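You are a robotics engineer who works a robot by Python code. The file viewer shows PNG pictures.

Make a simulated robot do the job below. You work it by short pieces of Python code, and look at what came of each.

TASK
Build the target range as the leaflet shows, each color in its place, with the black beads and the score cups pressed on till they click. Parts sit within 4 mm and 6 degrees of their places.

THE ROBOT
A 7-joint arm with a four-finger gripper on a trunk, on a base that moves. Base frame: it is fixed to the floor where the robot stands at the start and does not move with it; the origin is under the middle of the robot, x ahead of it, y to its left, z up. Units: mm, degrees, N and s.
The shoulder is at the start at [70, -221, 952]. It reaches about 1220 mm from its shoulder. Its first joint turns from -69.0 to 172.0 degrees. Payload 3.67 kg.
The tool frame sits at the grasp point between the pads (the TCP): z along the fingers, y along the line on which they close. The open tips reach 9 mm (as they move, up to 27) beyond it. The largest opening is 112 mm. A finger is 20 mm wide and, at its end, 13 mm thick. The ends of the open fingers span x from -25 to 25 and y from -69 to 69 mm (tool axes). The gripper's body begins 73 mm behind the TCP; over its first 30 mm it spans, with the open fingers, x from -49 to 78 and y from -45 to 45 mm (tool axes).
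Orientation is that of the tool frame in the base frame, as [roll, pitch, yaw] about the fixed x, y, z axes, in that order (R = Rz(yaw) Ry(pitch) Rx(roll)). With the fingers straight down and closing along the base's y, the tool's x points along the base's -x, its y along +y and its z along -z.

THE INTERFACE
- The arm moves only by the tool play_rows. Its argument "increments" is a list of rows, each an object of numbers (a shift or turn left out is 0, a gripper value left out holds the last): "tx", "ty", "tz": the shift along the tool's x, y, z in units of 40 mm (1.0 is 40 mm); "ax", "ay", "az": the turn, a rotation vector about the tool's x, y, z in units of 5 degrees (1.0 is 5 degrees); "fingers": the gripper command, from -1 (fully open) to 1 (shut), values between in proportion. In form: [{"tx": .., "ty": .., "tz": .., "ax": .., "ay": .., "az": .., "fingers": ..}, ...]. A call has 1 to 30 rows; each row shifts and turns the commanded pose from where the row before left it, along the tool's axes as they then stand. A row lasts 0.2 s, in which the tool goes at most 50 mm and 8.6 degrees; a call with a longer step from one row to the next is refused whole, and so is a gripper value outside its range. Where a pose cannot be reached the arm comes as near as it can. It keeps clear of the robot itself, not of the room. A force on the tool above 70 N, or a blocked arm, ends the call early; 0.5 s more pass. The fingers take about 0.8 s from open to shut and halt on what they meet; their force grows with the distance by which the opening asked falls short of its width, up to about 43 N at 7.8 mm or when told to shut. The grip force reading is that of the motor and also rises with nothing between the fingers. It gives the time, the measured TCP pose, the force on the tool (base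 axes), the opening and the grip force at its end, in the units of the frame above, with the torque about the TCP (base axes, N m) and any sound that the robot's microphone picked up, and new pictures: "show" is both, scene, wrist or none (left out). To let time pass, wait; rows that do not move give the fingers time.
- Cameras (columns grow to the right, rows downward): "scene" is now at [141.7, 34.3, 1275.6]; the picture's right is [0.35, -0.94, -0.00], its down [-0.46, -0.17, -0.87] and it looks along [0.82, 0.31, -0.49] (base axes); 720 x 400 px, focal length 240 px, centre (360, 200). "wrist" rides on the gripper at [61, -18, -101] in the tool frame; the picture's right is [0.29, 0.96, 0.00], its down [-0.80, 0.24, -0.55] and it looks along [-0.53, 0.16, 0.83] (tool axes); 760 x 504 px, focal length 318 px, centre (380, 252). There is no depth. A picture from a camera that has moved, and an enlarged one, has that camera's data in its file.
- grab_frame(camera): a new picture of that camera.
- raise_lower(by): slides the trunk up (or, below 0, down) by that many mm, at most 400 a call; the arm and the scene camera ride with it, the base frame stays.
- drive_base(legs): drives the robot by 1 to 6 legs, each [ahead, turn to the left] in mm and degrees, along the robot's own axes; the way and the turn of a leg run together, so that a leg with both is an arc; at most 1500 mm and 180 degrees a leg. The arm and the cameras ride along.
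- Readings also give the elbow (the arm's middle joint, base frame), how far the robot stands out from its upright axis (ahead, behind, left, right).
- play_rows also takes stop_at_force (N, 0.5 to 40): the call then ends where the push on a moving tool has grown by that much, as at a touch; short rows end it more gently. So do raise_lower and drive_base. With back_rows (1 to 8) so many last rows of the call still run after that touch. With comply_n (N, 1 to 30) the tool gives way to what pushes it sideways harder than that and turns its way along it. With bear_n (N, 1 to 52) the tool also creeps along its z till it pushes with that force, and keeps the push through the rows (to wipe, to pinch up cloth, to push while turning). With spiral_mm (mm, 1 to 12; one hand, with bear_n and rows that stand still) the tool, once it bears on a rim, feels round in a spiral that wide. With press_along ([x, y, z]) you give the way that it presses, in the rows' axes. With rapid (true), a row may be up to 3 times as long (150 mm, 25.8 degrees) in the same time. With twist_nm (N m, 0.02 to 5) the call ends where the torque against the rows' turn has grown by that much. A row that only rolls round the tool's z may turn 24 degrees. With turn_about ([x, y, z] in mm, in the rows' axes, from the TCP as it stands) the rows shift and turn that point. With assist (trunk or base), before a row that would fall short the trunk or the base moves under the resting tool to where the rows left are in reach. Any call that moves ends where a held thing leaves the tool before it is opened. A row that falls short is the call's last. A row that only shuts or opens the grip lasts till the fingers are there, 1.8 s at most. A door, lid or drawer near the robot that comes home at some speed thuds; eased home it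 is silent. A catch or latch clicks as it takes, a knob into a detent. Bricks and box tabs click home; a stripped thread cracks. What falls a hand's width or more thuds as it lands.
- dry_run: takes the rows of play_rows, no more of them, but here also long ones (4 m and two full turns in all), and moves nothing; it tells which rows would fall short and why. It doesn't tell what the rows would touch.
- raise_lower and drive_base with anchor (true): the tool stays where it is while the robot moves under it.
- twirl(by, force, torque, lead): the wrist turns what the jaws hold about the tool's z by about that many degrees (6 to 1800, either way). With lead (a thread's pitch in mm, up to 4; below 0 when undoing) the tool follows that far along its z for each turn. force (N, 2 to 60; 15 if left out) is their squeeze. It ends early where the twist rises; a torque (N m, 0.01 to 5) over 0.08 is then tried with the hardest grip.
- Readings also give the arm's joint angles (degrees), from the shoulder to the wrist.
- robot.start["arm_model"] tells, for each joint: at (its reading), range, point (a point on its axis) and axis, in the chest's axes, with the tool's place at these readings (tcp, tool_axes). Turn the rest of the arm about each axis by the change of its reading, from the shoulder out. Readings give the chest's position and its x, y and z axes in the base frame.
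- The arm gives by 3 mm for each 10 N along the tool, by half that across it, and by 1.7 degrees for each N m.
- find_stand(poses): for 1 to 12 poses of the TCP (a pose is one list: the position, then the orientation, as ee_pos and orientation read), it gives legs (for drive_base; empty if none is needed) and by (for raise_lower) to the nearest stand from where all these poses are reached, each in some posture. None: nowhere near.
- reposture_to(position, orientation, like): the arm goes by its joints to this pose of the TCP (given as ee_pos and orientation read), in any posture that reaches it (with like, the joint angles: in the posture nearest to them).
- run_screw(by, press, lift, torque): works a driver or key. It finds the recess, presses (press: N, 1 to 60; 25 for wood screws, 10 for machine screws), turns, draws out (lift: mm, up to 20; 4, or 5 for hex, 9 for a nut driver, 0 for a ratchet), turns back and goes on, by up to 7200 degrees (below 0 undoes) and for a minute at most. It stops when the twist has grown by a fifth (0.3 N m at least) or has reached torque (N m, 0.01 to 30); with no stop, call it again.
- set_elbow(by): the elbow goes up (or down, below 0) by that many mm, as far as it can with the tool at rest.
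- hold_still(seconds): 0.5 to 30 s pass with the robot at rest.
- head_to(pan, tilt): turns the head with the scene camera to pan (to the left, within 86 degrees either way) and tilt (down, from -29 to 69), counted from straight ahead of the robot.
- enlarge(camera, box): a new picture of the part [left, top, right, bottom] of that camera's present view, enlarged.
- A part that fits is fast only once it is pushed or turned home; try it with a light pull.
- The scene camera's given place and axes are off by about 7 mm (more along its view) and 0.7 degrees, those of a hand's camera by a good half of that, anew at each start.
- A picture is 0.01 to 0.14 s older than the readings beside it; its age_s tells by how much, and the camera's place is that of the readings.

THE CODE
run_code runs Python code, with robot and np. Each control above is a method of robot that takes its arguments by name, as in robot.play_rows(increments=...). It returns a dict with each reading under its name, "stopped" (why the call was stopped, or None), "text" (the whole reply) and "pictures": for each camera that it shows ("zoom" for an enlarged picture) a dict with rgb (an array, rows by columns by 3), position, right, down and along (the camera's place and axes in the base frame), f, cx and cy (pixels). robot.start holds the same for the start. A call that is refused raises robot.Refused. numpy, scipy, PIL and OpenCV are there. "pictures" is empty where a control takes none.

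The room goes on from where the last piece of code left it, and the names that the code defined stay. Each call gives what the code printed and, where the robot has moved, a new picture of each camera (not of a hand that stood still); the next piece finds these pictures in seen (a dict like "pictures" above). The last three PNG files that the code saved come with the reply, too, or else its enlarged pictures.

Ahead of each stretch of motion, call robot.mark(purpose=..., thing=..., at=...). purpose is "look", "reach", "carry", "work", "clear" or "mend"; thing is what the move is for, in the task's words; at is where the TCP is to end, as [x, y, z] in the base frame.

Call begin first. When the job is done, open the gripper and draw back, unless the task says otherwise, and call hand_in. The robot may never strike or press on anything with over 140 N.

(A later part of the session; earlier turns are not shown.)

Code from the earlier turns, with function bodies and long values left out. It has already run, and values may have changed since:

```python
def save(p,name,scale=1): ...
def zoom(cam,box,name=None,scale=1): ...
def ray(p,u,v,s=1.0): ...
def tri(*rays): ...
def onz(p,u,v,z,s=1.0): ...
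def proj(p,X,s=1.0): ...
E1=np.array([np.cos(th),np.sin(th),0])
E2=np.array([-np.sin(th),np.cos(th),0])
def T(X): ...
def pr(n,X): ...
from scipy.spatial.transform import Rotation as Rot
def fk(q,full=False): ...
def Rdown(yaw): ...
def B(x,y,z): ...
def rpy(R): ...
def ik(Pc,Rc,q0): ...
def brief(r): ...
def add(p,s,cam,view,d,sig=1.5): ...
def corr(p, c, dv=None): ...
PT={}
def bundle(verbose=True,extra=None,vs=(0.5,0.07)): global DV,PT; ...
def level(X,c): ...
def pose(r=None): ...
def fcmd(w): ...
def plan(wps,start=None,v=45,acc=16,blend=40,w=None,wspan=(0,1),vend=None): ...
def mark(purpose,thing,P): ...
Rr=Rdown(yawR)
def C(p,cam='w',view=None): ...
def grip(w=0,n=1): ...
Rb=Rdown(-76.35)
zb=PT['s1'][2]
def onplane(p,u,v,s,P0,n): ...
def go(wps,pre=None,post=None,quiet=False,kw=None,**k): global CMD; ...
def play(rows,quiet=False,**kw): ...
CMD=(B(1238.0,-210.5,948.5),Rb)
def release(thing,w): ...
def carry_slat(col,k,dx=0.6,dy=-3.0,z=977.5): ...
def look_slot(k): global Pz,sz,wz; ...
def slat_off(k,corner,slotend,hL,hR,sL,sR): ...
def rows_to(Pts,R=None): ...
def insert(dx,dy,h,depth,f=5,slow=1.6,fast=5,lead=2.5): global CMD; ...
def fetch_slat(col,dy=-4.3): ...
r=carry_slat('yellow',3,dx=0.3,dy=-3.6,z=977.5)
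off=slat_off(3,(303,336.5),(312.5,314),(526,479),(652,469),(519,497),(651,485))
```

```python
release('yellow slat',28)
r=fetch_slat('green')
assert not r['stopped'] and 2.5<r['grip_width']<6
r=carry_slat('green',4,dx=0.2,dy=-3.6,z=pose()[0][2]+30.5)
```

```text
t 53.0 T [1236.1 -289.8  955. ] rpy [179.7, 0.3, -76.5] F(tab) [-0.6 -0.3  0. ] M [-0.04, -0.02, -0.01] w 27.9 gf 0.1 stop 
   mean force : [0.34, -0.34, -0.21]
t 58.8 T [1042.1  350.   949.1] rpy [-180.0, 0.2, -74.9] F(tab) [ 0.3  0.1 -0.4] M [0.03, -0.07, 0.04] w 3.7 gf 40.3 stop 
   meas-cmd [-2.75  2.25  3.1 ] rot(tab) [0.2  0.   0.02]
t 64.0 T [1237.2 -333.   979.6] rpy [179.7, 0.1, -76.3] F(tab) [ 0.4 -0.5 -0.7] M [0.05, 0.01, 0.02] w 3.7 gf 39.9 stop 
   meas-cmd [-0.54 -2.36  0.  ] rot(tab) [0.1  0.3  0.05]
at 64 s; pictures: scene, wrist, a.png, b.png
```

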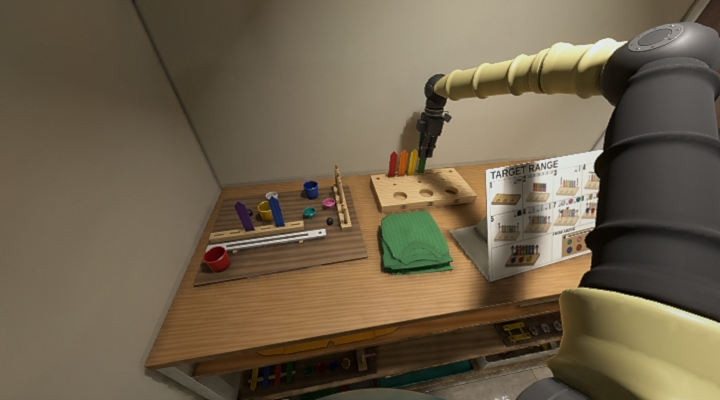

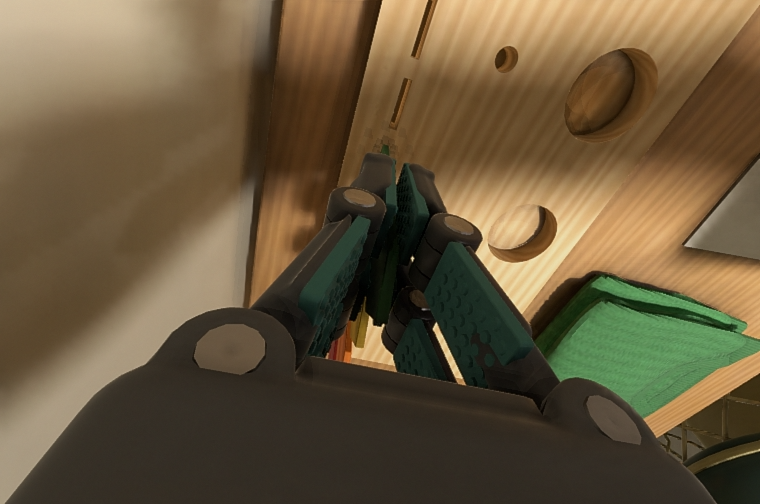

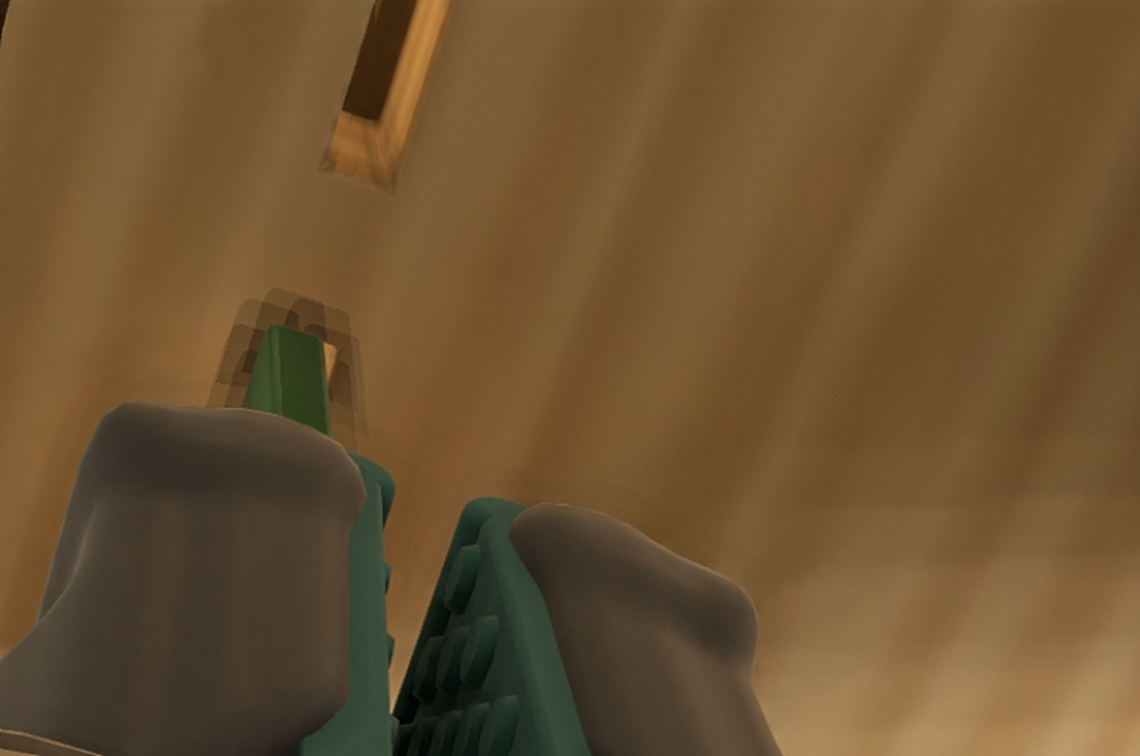

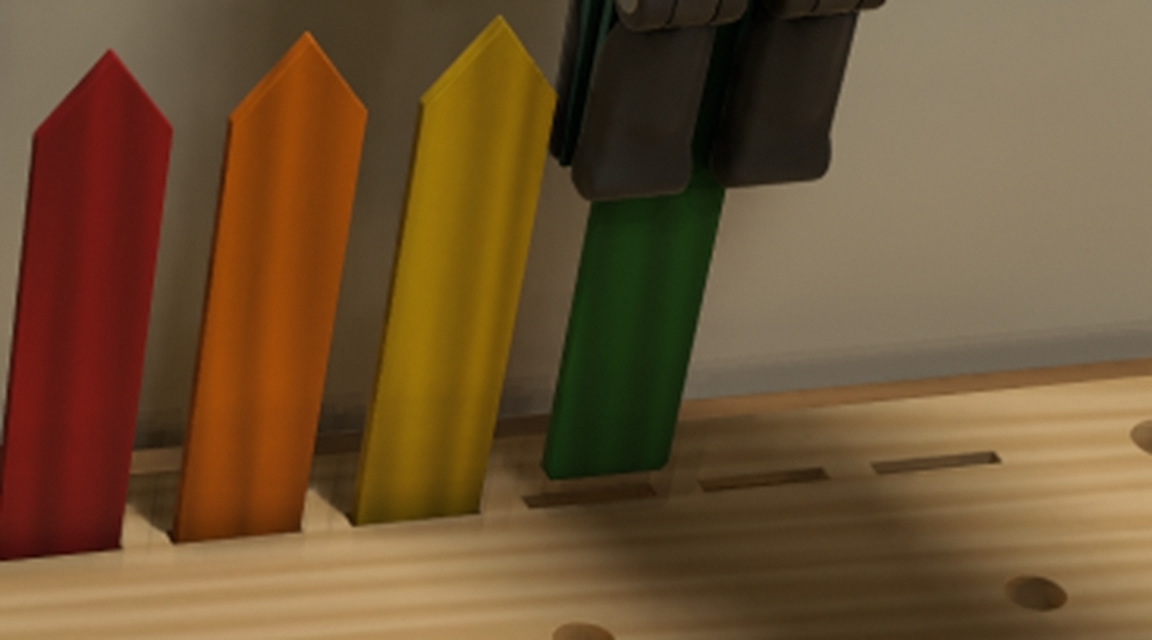

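```python
off=slat_off(4,(296.5,331),(306,336),(541,467),(669,458),(524,502),(656,490)); print(off)
assert abs(off[0])<2 and abs(off[1])<4
d=insert(-off[0],-off[1],max(off[2],2.8),20,lead=min(2.5,max(off[2],2.8)-1))
look_slot(4)
```

```text
slot end [1235.99 -339.83  873.31] corner-slot [ 1.56 -2.37] (ideal 0, 0.6) head dy -1.88 chamfer height 8.6 widths 29.465650849290252 30.053774928757882
[ 1.6 -2.6  6.6]
t 65.9 T [1235.5 -328.1  974.1] rpy [179.8, -0.2, -76.3] F(tab) [ 1.4 -0.6  0.4] M [0.03, 0.0, 0.02] w 3.7 gf 40.4 stop stopped in row 7: the force on the tool changed by as much as was asked; the commanded pose now lies on the row's line, as far along as the tool got
sunk 5.5 depth -1.1
at 66 s; pictures: scene, wrist, a.png, b.png
```

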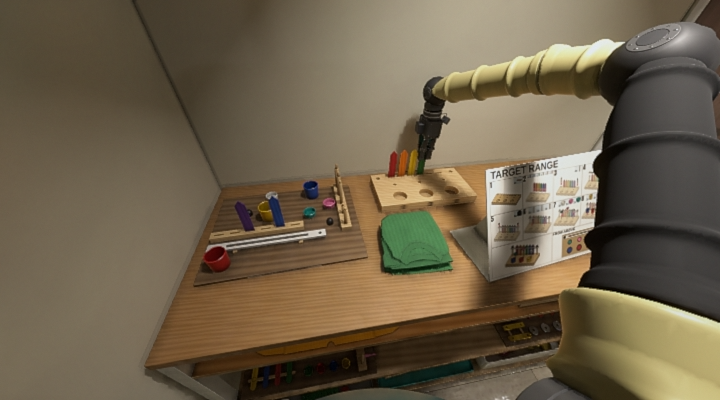

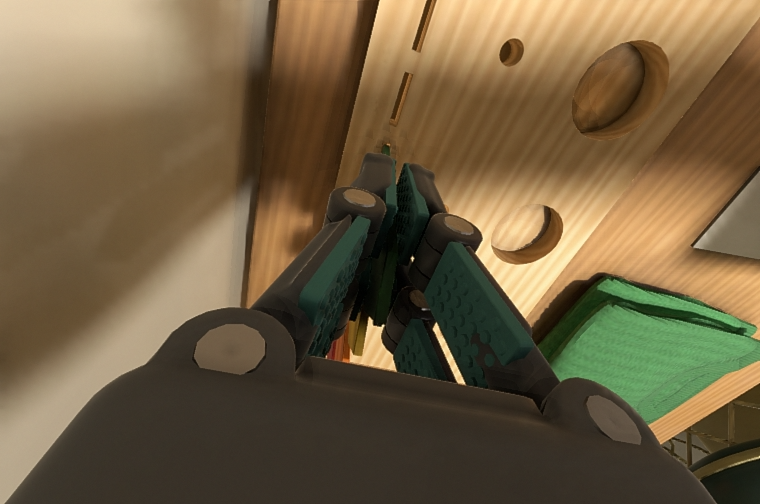

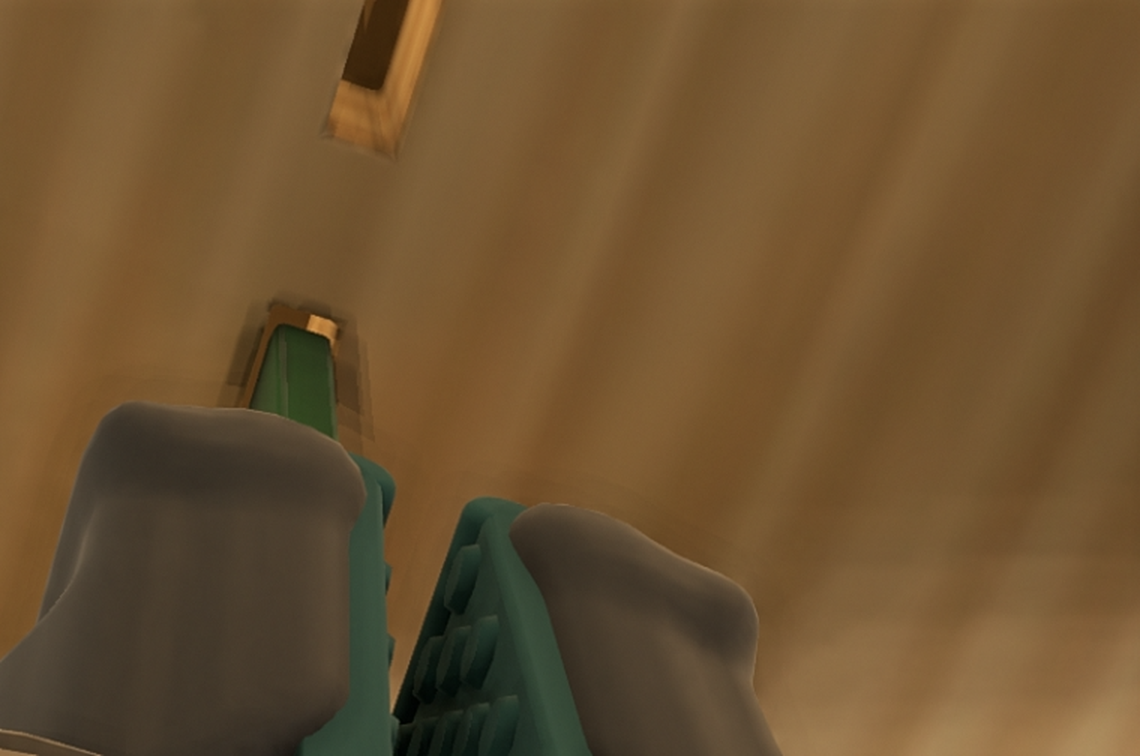

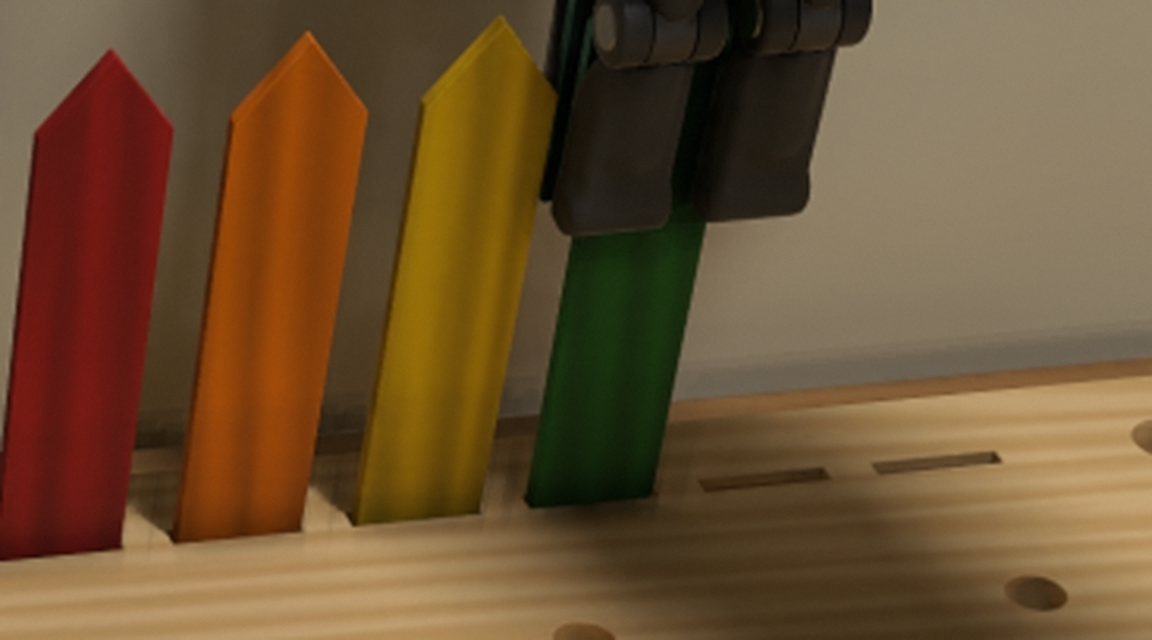

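```python
mark('work','green slat',pose()[0]-[0,0,20])
r=play([dict()]*3,bear_n=6,spiral_mm=2); print(r['text'])
look_slot(4)
```

```text
t 69.5 T [1236.5 -329.6  955. ] rpy [-179.9, -0.4, -76.3] F(tab) [0.1 0.8 2.4] M [0.04, 0.02, 0.02] w 3.7 gf 40.3 stop stopped in row 3: it sank and bears again, or is held from two sides; the commanded pose is now the measured one
   mean force : [0.23, -0.38, 2.35]
   the tool went since the first touch : [0.4, -0.7, -18.4]
time: 69.5
ee_pos: [1279.5, -20.7, 955.0]
orientation: [-179.9, -0.4, -76.3]
force: [-0.1, 0.8, 2.4]
mean force: [0.23, -0.38, 2.35]
moment: [0.04, 0.02, 0.02]
grip_width: 3.7
gripper_force: 40.3
joint angles: [128.7, 43.9, 27.6, 77.3, -54.2, -67.7, -71.4]
elbow: [879.6, -232.7, 1338.0]
joints allow a turn about the tool's z of: [310.0, -100.0]
the tool went since the first touch: [0.4, -0.7, -18.4]
trunk travel left (down, up): [-571.0, 269.0]
robot x, y, heading: [304.6, 154.7, 21.6]
stands out: [897.0, 280.0, 300.0, 664.0]
chest position: [307.2, 154.8, 1123.6]
chest axes: [[0.9316, 0.3634, -0.0002], [-0.3634, 0.9316, 0.0006], [0.0004, -0.0005, 1.0]]
head pan, tilt: [-18.0, 40.1]
stopped in row 3: it sank and bears again, or is held from two sides; the commanded pose is now the measured one
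at 69 s; pictures: scene, wrist, a.png, b.png
```

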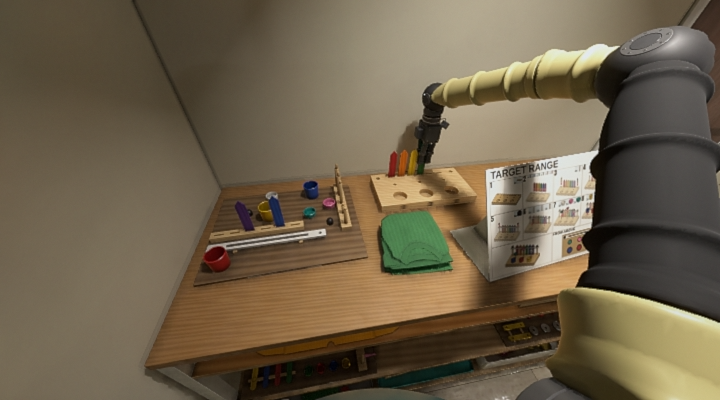

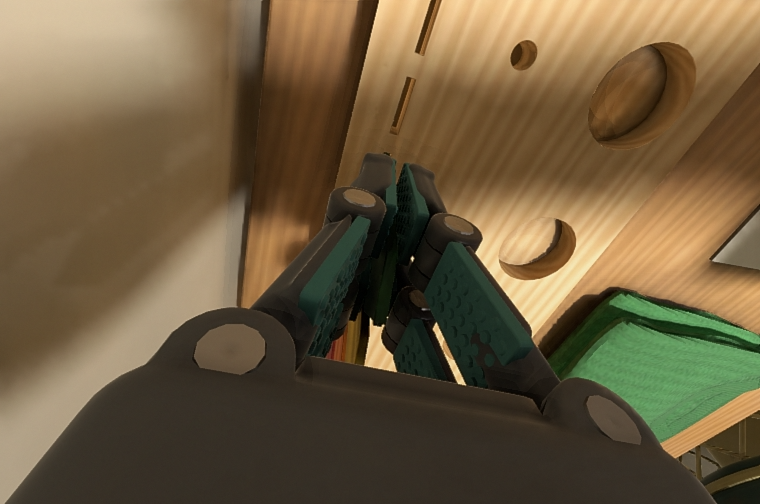

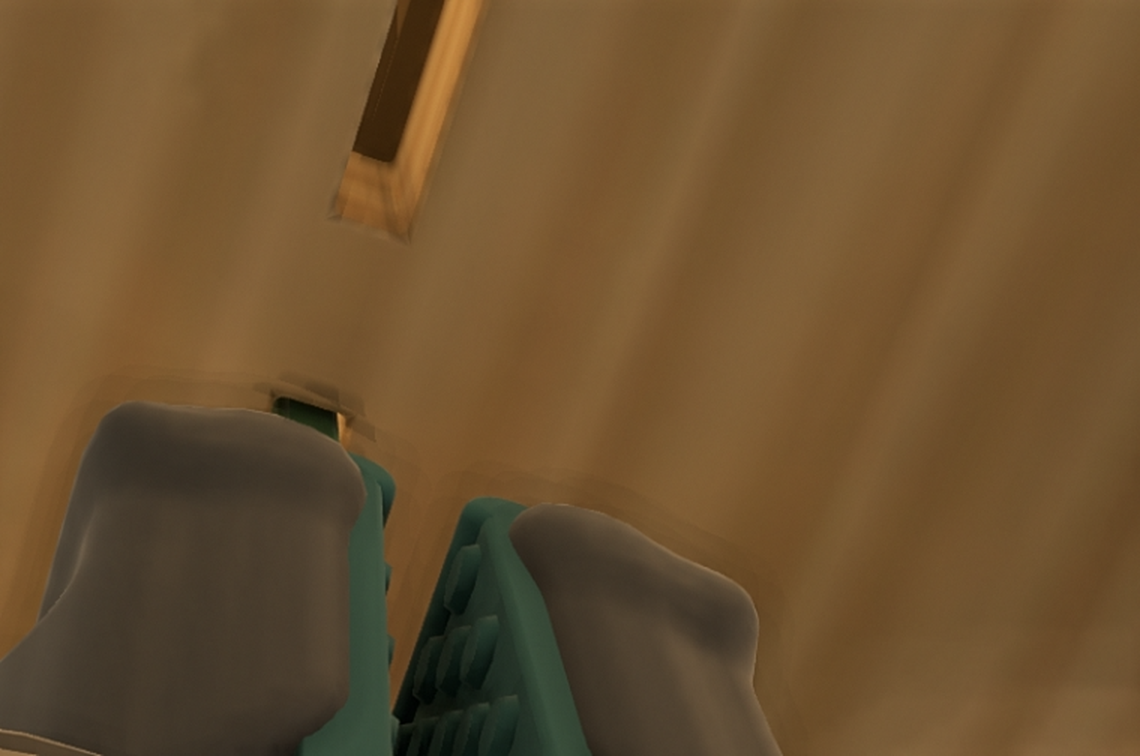

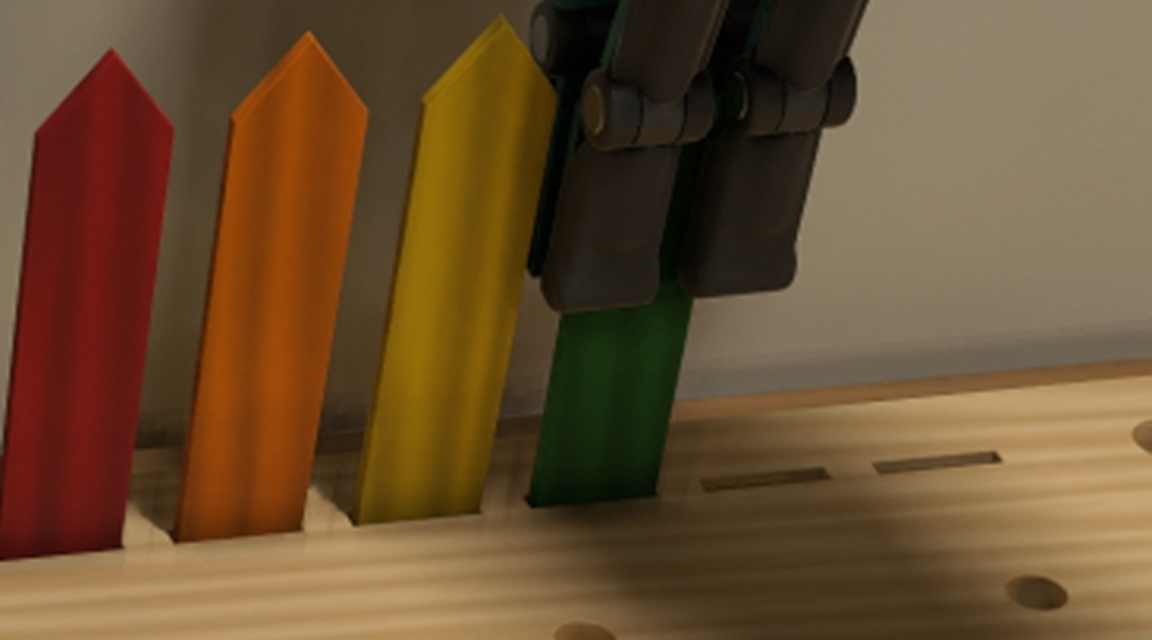

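```python
CMD=pose()
release('green slat',28)
r=fetch_slat('blue')
assert not r['stopped'] and 2.5<r['grip_width']<6
g=pose()[0]; dyg=T(g)[1]-T(PT['t_blue'])[1]; print(dyg)
r=carry_slat('blue',5,dx=0.0,dy=dyg+0.3,z=g[2]+30.5)
```

```text
t 70.0 T [1236.5 -327.7  954.4] rpy [-179.9, -0.3, -76.4] F(tab) [-0.2 -0.5  0.2] M [0.03, 0.01, -0.02] w 28.2 gf 0.0 stop 
   mean force : [0.16, 0.46, 0.62]
t 74.9 T [1046.6  210.8  943.9] rpy [179.9, -0.1, -74.9] F(tab) [-0.2 -0.8  0.3] M [-0.02, -0.02, -0.02] w 4.2 gf 40.3 stop 
   meas-cmd [-0.6   0.56 -2.1 ] rot(tab) [-0.1   0.1   0.02]
-3.7407935703656676
t 79.7 T [1237.1 -368.6  973.3] rpy [180.0, -0.2, -76.4] F(tab) [ 0.8 -0.5 -0.1] M [0.01, -0.03, 0.0] w 4.2 gf 40.1 stop 
   meas-cmd [-0.25  2.05 -1.1 ] rot(tab) [-0.2   0.   -0.05]
at 80 s; pictures: scene, wrist, a.png, b.png
```

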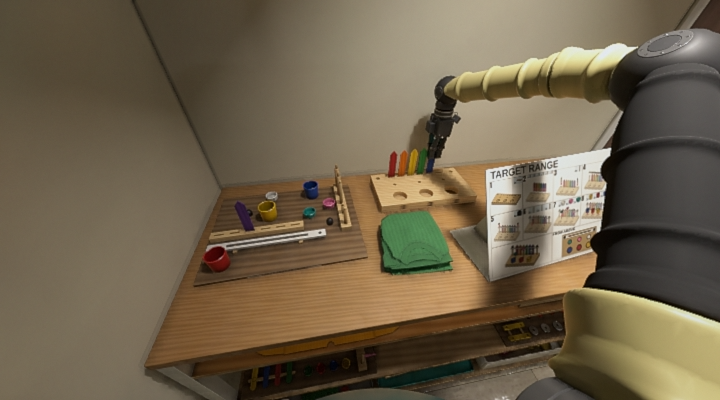

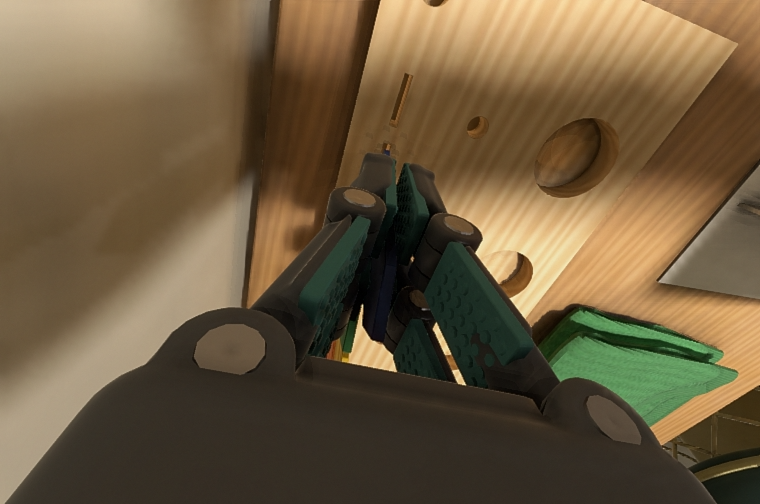

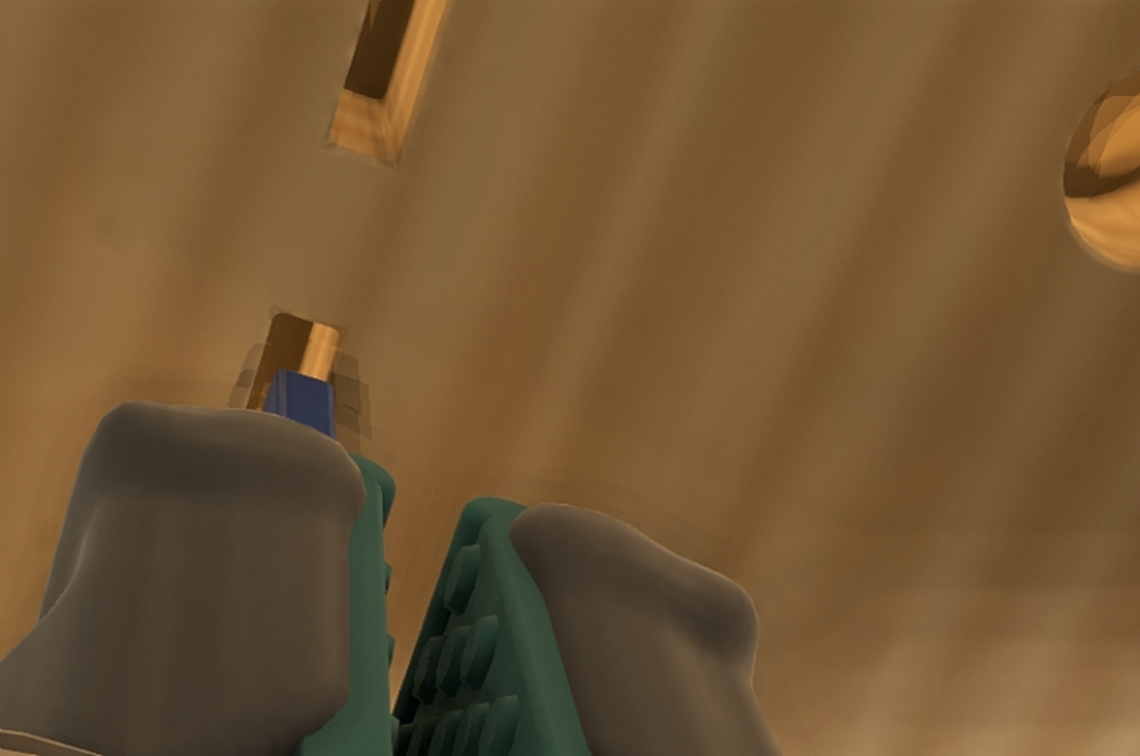

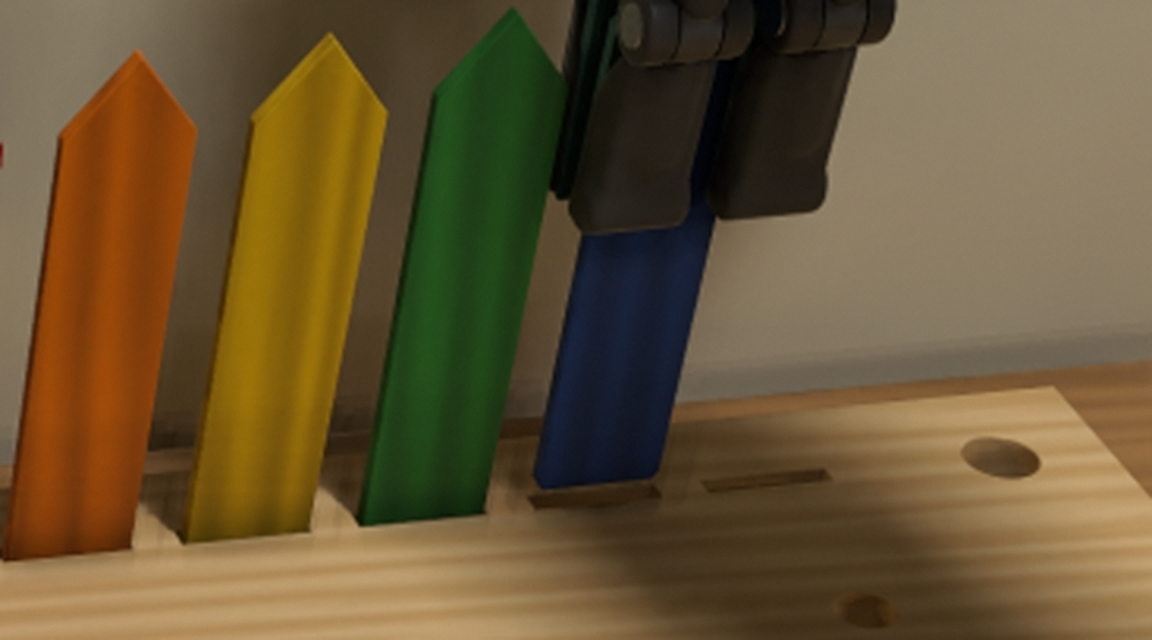

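```python
def feel(thing,depth,bear=6,sp=2):
    global CMD
    mark('work',thing,pose()[0]-[0,0,depth])
    r=play([dict()]*3,bear_n=bear,spiral_mm=sp); CMD=pose(); return r
off=slat_off(5,(305,375),(307,318),(534,478),(661,468),(529,501),(660,490)); print(off)
assert abs(off[0])<2 and abs(off[1])<4
d=insert(-off[0],-off[1],max(off[2],2.8),20,lead=min(2.5,max(off[2],2.8)-1))
if d<3: feel('blue slat',20)
look_slot(5)
```

```text
slot end [1236.13 -381.35  873.31] corner-slot [-0.27  1.68] (ideal 0, 0.6) head dy 1.62 chamfer height 7.3 widths 29.504515987238214 30.035026898376334
[-0.3  1.3  5.3]
t 81.7 T [1237.8 -371.4  966.9] rpy [-179.9, 0.0, -76.3] F(tab) [-0.3  0.5 -0.1] M [0.1, 0.01, -0.03] w 4.2 gf 40.1 stop stopped in row 7: the force on the tool changed by as much as was asked; the commanded pose now lies on the row's line, as far along as the tool got
sunk 6.4 depth 1.1
t 101.3 T [1234.3 -372.3  949.2] rpy [-179.7, 0.1, -77.5] F(tab) [0.6 3.2 7.6] M [0.25, 0.03, 0.09] w 4.2 gf 39.9 stop 
   mean force : [-1.5, 1.2, 5.07]
   the tool went since the first touch : [-1.1, -0.9, -0.3]
at 101 s; pictures: scene, wrist, a.png, b.png
```

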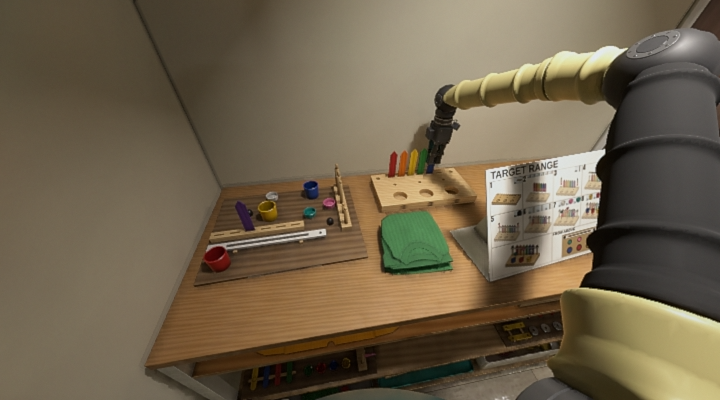

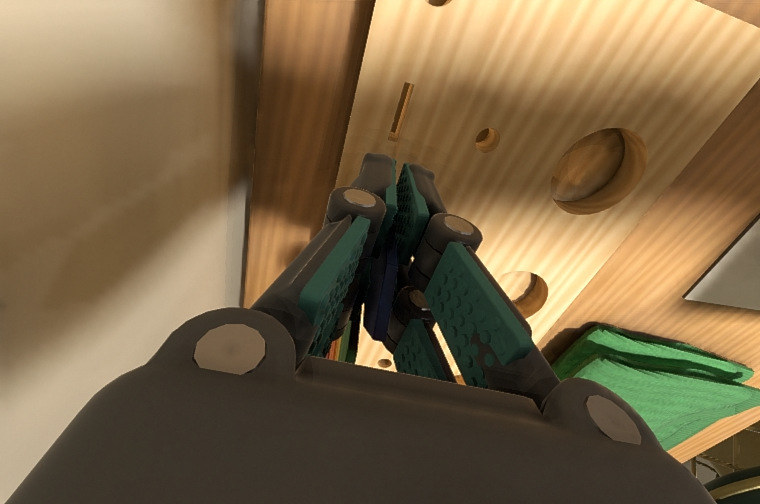

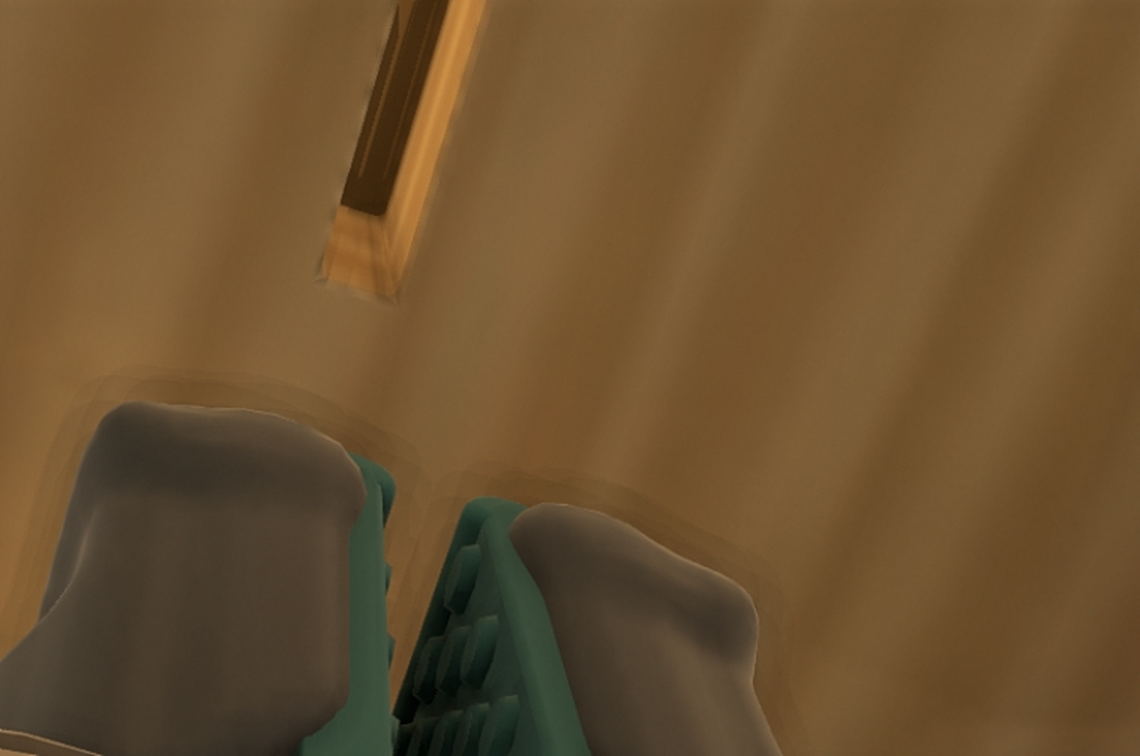

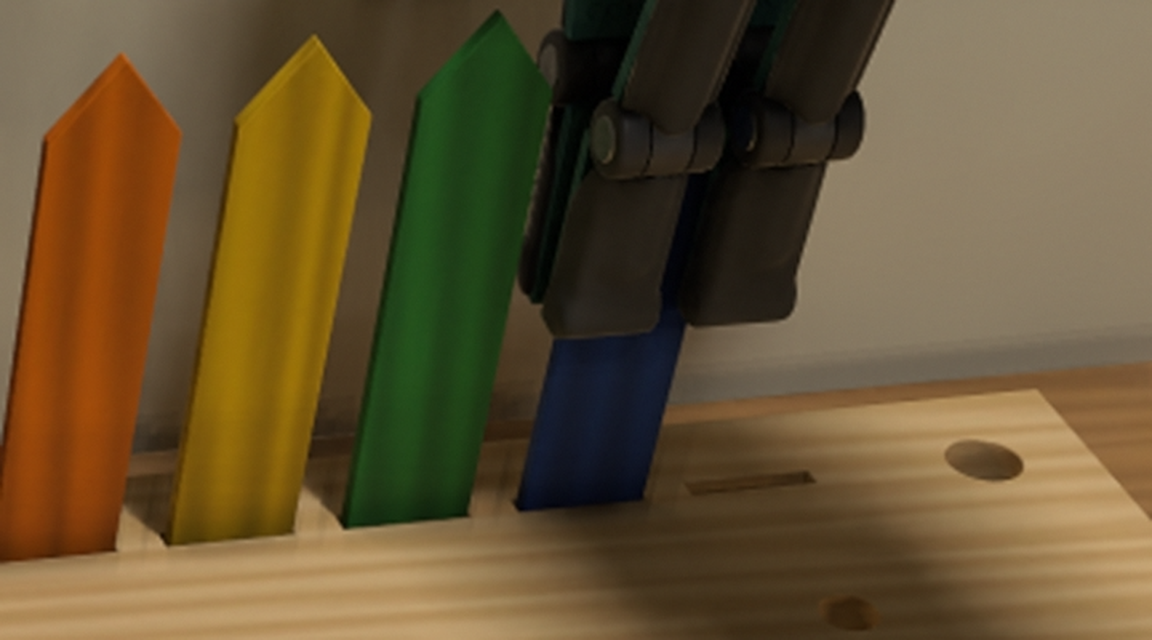

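```python
qs=C(sz,'s'); pr('postR now',onz(qs,984,460,zb,1.6)); pr('postR before',PT['postR'])
r=release('blue slat',28)
CMD=pose()
r=fetch_slat('purple')
assert not r['stopped'] and 2.5<r['grip_width']<6
g=pose()[0]; dyg=T(g)[1]-T(PT['t_purple'])[1]; print(dyg)
```

```text
postR now              [1311.4 -149.6  873.3]  table: [1236.2 -462.4  873.3]
postR before           [1311.6 -149.5  873.3]  table: [1236.5 -462.3  873.3]
t 102.8 T [1236.9 -373.3  948. ] rpy [-179.9, 0.9, -77.5] F(tab) [-0.7  0.5  0.9] M [-0.03, 0.01, 0.02] w 28.0 gf 0.1 stop 
   mean force : [-0.22, 0.16, -0.45]
t 109.0 T [1032.5  299.5  930.9] rpy [179.8, -1.1, -74.1] F(tab) [0.6 1.6 2.4] M [0.15, 0.01, 0.01] w 3.7 gf 40.1 stop 
   meas-cmd [-13.2   -2.47 -15.1 ] rot(tab) [-1.1   0.17  0.81]
-6.771290829400471
at 109 s; pictures: scene, wrist
```

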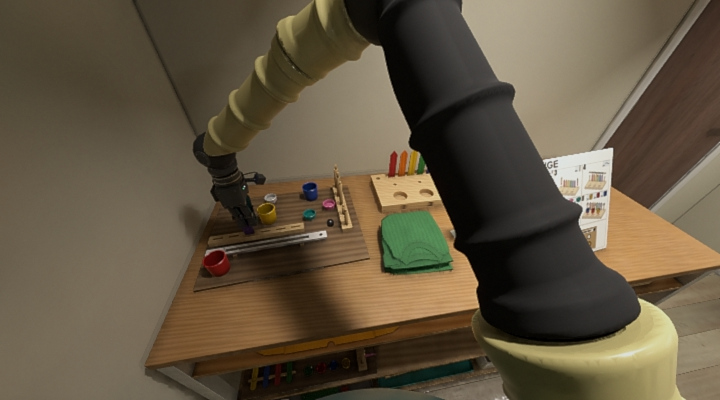

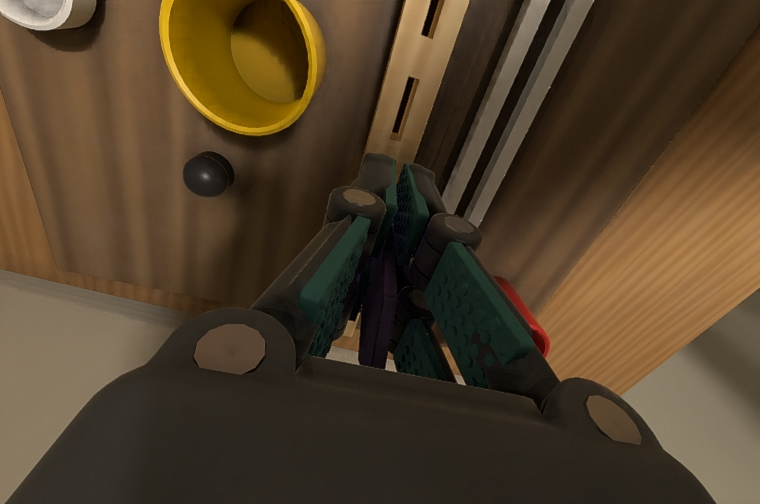

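```python
Pg=pose()
s10a=zoom('scene',[185,180,305,295],'a.png',1.6)
s10b=zoom('scene',[262,160,382,270],'b.png',1.6)
w10=zoom('wrist',[150,0,560,270],'c.png',1.5); W10=seen['wrist']
```

```text
at 109 s; pictures: a.png, b.png, c.png
```

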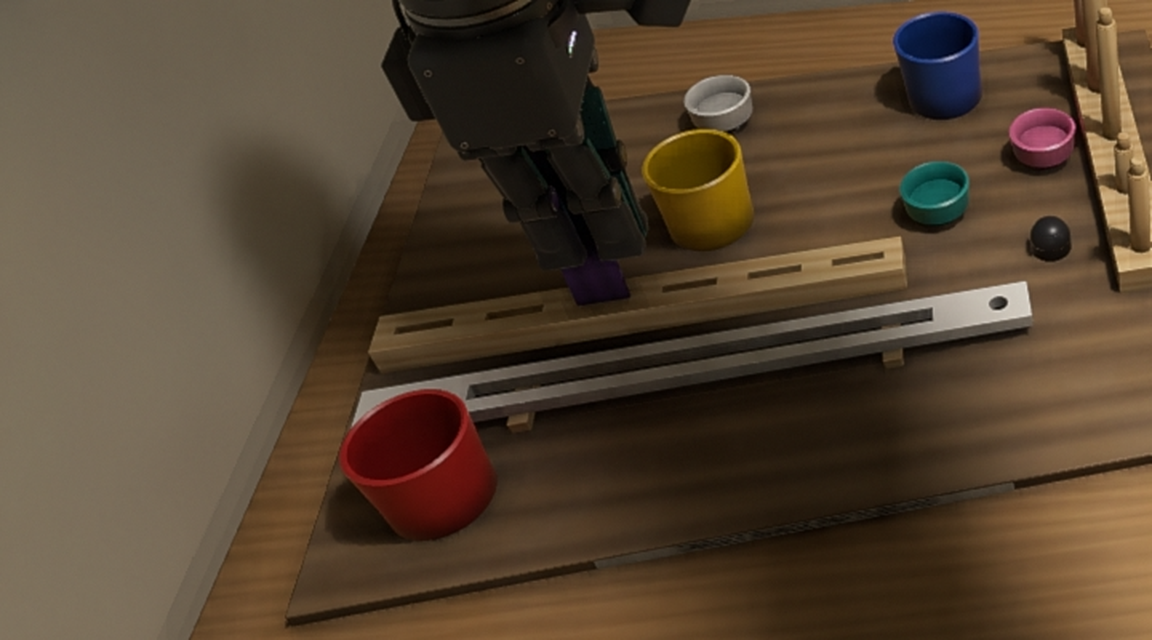

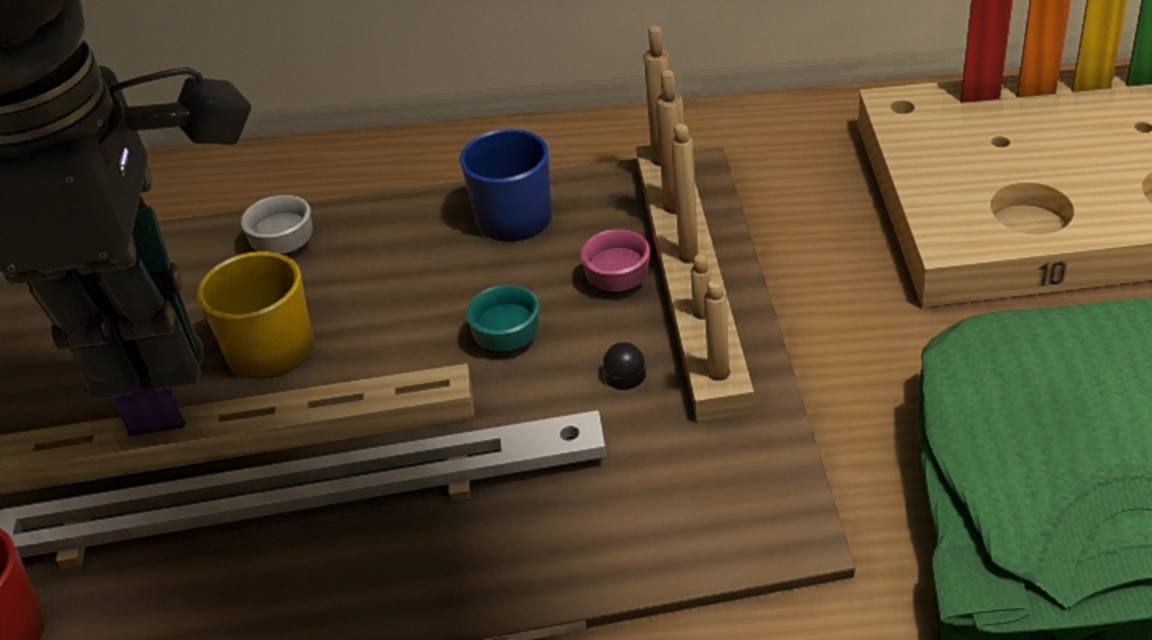

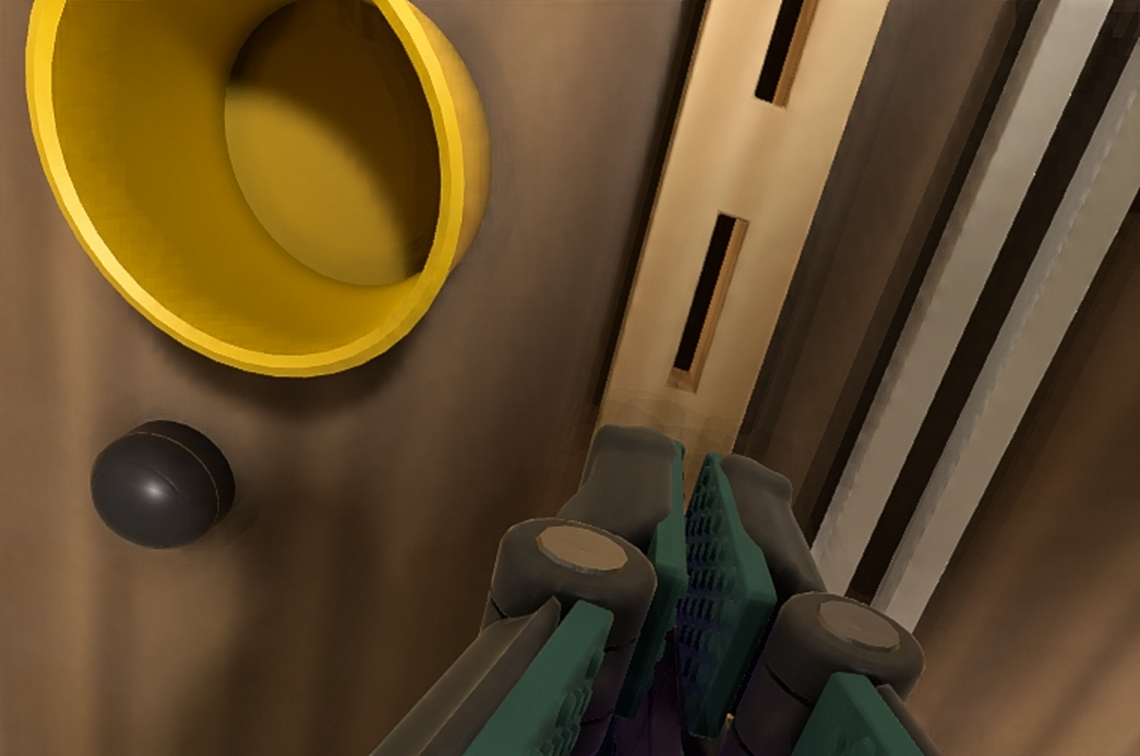

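```python
def skew(d): return np.array([[0,-d[2],d[1]],[d[2],0,-d[0]],[-d[1],d[0],0]])
def kf_reset(sp=1.0,sr=0.2):
    global KP
    KP=np.diag([sp**2]*3+[np.radians(sr)**2]*3)
def kf_move(d):
    global KP
    F=np.eye(6); F[:3,3:]=-skew(d); KP=F@KP@F.T
def kf_update():
    global KP,CMD
    P,R=pose(); y=np.concatenate([P-CMD[0],Rot.from_matrix(R@CMD[1].T).as_rotvec()])
    N=np.diag([1.0,1.0,1.5**2]+[np.radians(0.25)**2]*3); K=KP@np.linalg.inv(KP+N); x=K@y; KP=(np.eye(6)-K)@KP
    CMD=(CMD[0]+x[:3],Rot.from_rotvec(x[3:]).as_matrix()@CMD[1])
def go(wps,pre=None,post=None,quiet=False,kw=None,free=True,**k):
    global CMD,KP
    rows=(pre or [])+plan(wps,start=CMD,**k)+(post or []); P0=CMD[0]
    r=play(rows,quiet=quiet,**(kw or {}))
    P,R=pose(); E=np.array(wps[-1][0],float)
    if r['stopped']:
        if 'now the measured' in r['stopped']: CMD=(P,R); kf_reset(0.8,0.2)
        else:
            A=np.array(wps[-2][0],float) if len(wps)>1 else CMD[0]
            d=(E-A)/np.linalg.norm(E-A); CMD=(A+d*((P-A)@d),wps[-1][1]); KP[:3,:3]+=np.outer(d,d)*2
    else:
        CMD=(E,wps[-1][1]); kf_move(E-P0)
        with np.printoptions(precision=2): print('   meas-target',T(P-CMD[0]),'rot(tab)',T(np.degrees(Rot.from_matrix(R@CMD[1].T).as_rotvec())))
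        if free and np.linalg.norm(r['force'])<3: kf_update()
    return r
def Rtw(w): return Rot.from_rotvec(np.radians(E1*w[0]+E2*w[1]+np.array([0,0,w[2]]))).as_matrix()
CMD=(Pg[0]-[0,0,0.5],Rtw([-1.2,0.15,1.05])@Rr); kf_reset(1.5,0.15)
qs=C(s10a,'s'); a=onz(qs,577,305,866.7,1.6); b=onz(qs,629,298,866.7,1.6); foot=(a+b)/2
a2=onplane(qs,563,270,1.6,foot,E1); b2=onplane(qs,618,261,1.6,foot,E1)
pr('foot',foot); pr('upper',(a2+b2)/2); print('TCP',T(Pg[0]))
dy=T(Pg[0])[1]-T(foot)[1]; print(dy)
Rc=CMD[1]; Rb6=Rtw([-0.9,0,0])@Rb
c=T(CMD[0]); s=T(PT['s6']); tg=B(s[0],s[1]+dy,Pg[0][2]+31.5)
mark('carry','purple slat',tg-[0,0,26])
r=go([(B(c[0],c[1],1030),Rc),(B(1115,110,1110),Rc),(B(s[0],s[1]+dy,1110),Rb6),(tg+[0,0,25],Rb6)],blend=[35,60,60],v=48,acc=12)
look_slot(6)
```

```text
foot                   [922.8 545.7 866.7]  table: [1027.4  306.3  866.7]
upper                  [923.1 544.3 895.3]  table: [1027.4  304.8  895.3]
TCP [1032.5  299.5  930.9]
-6.764026394184498
t 114.9 T [1235.8 -415.7  987.6] rpy [179.7, -0.9, -76.1] F(tab) [-0.  -0.5 -0.8] M [0.02, -0.02, 0.0] w 3.7 gf 40.3 stop 
   meas-target [-1.26 -1.52  0.2 ] rot(tab) [0.   0.31 0.25]
at 115 s; pictures: scene, wrist, a.png, b.png
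```

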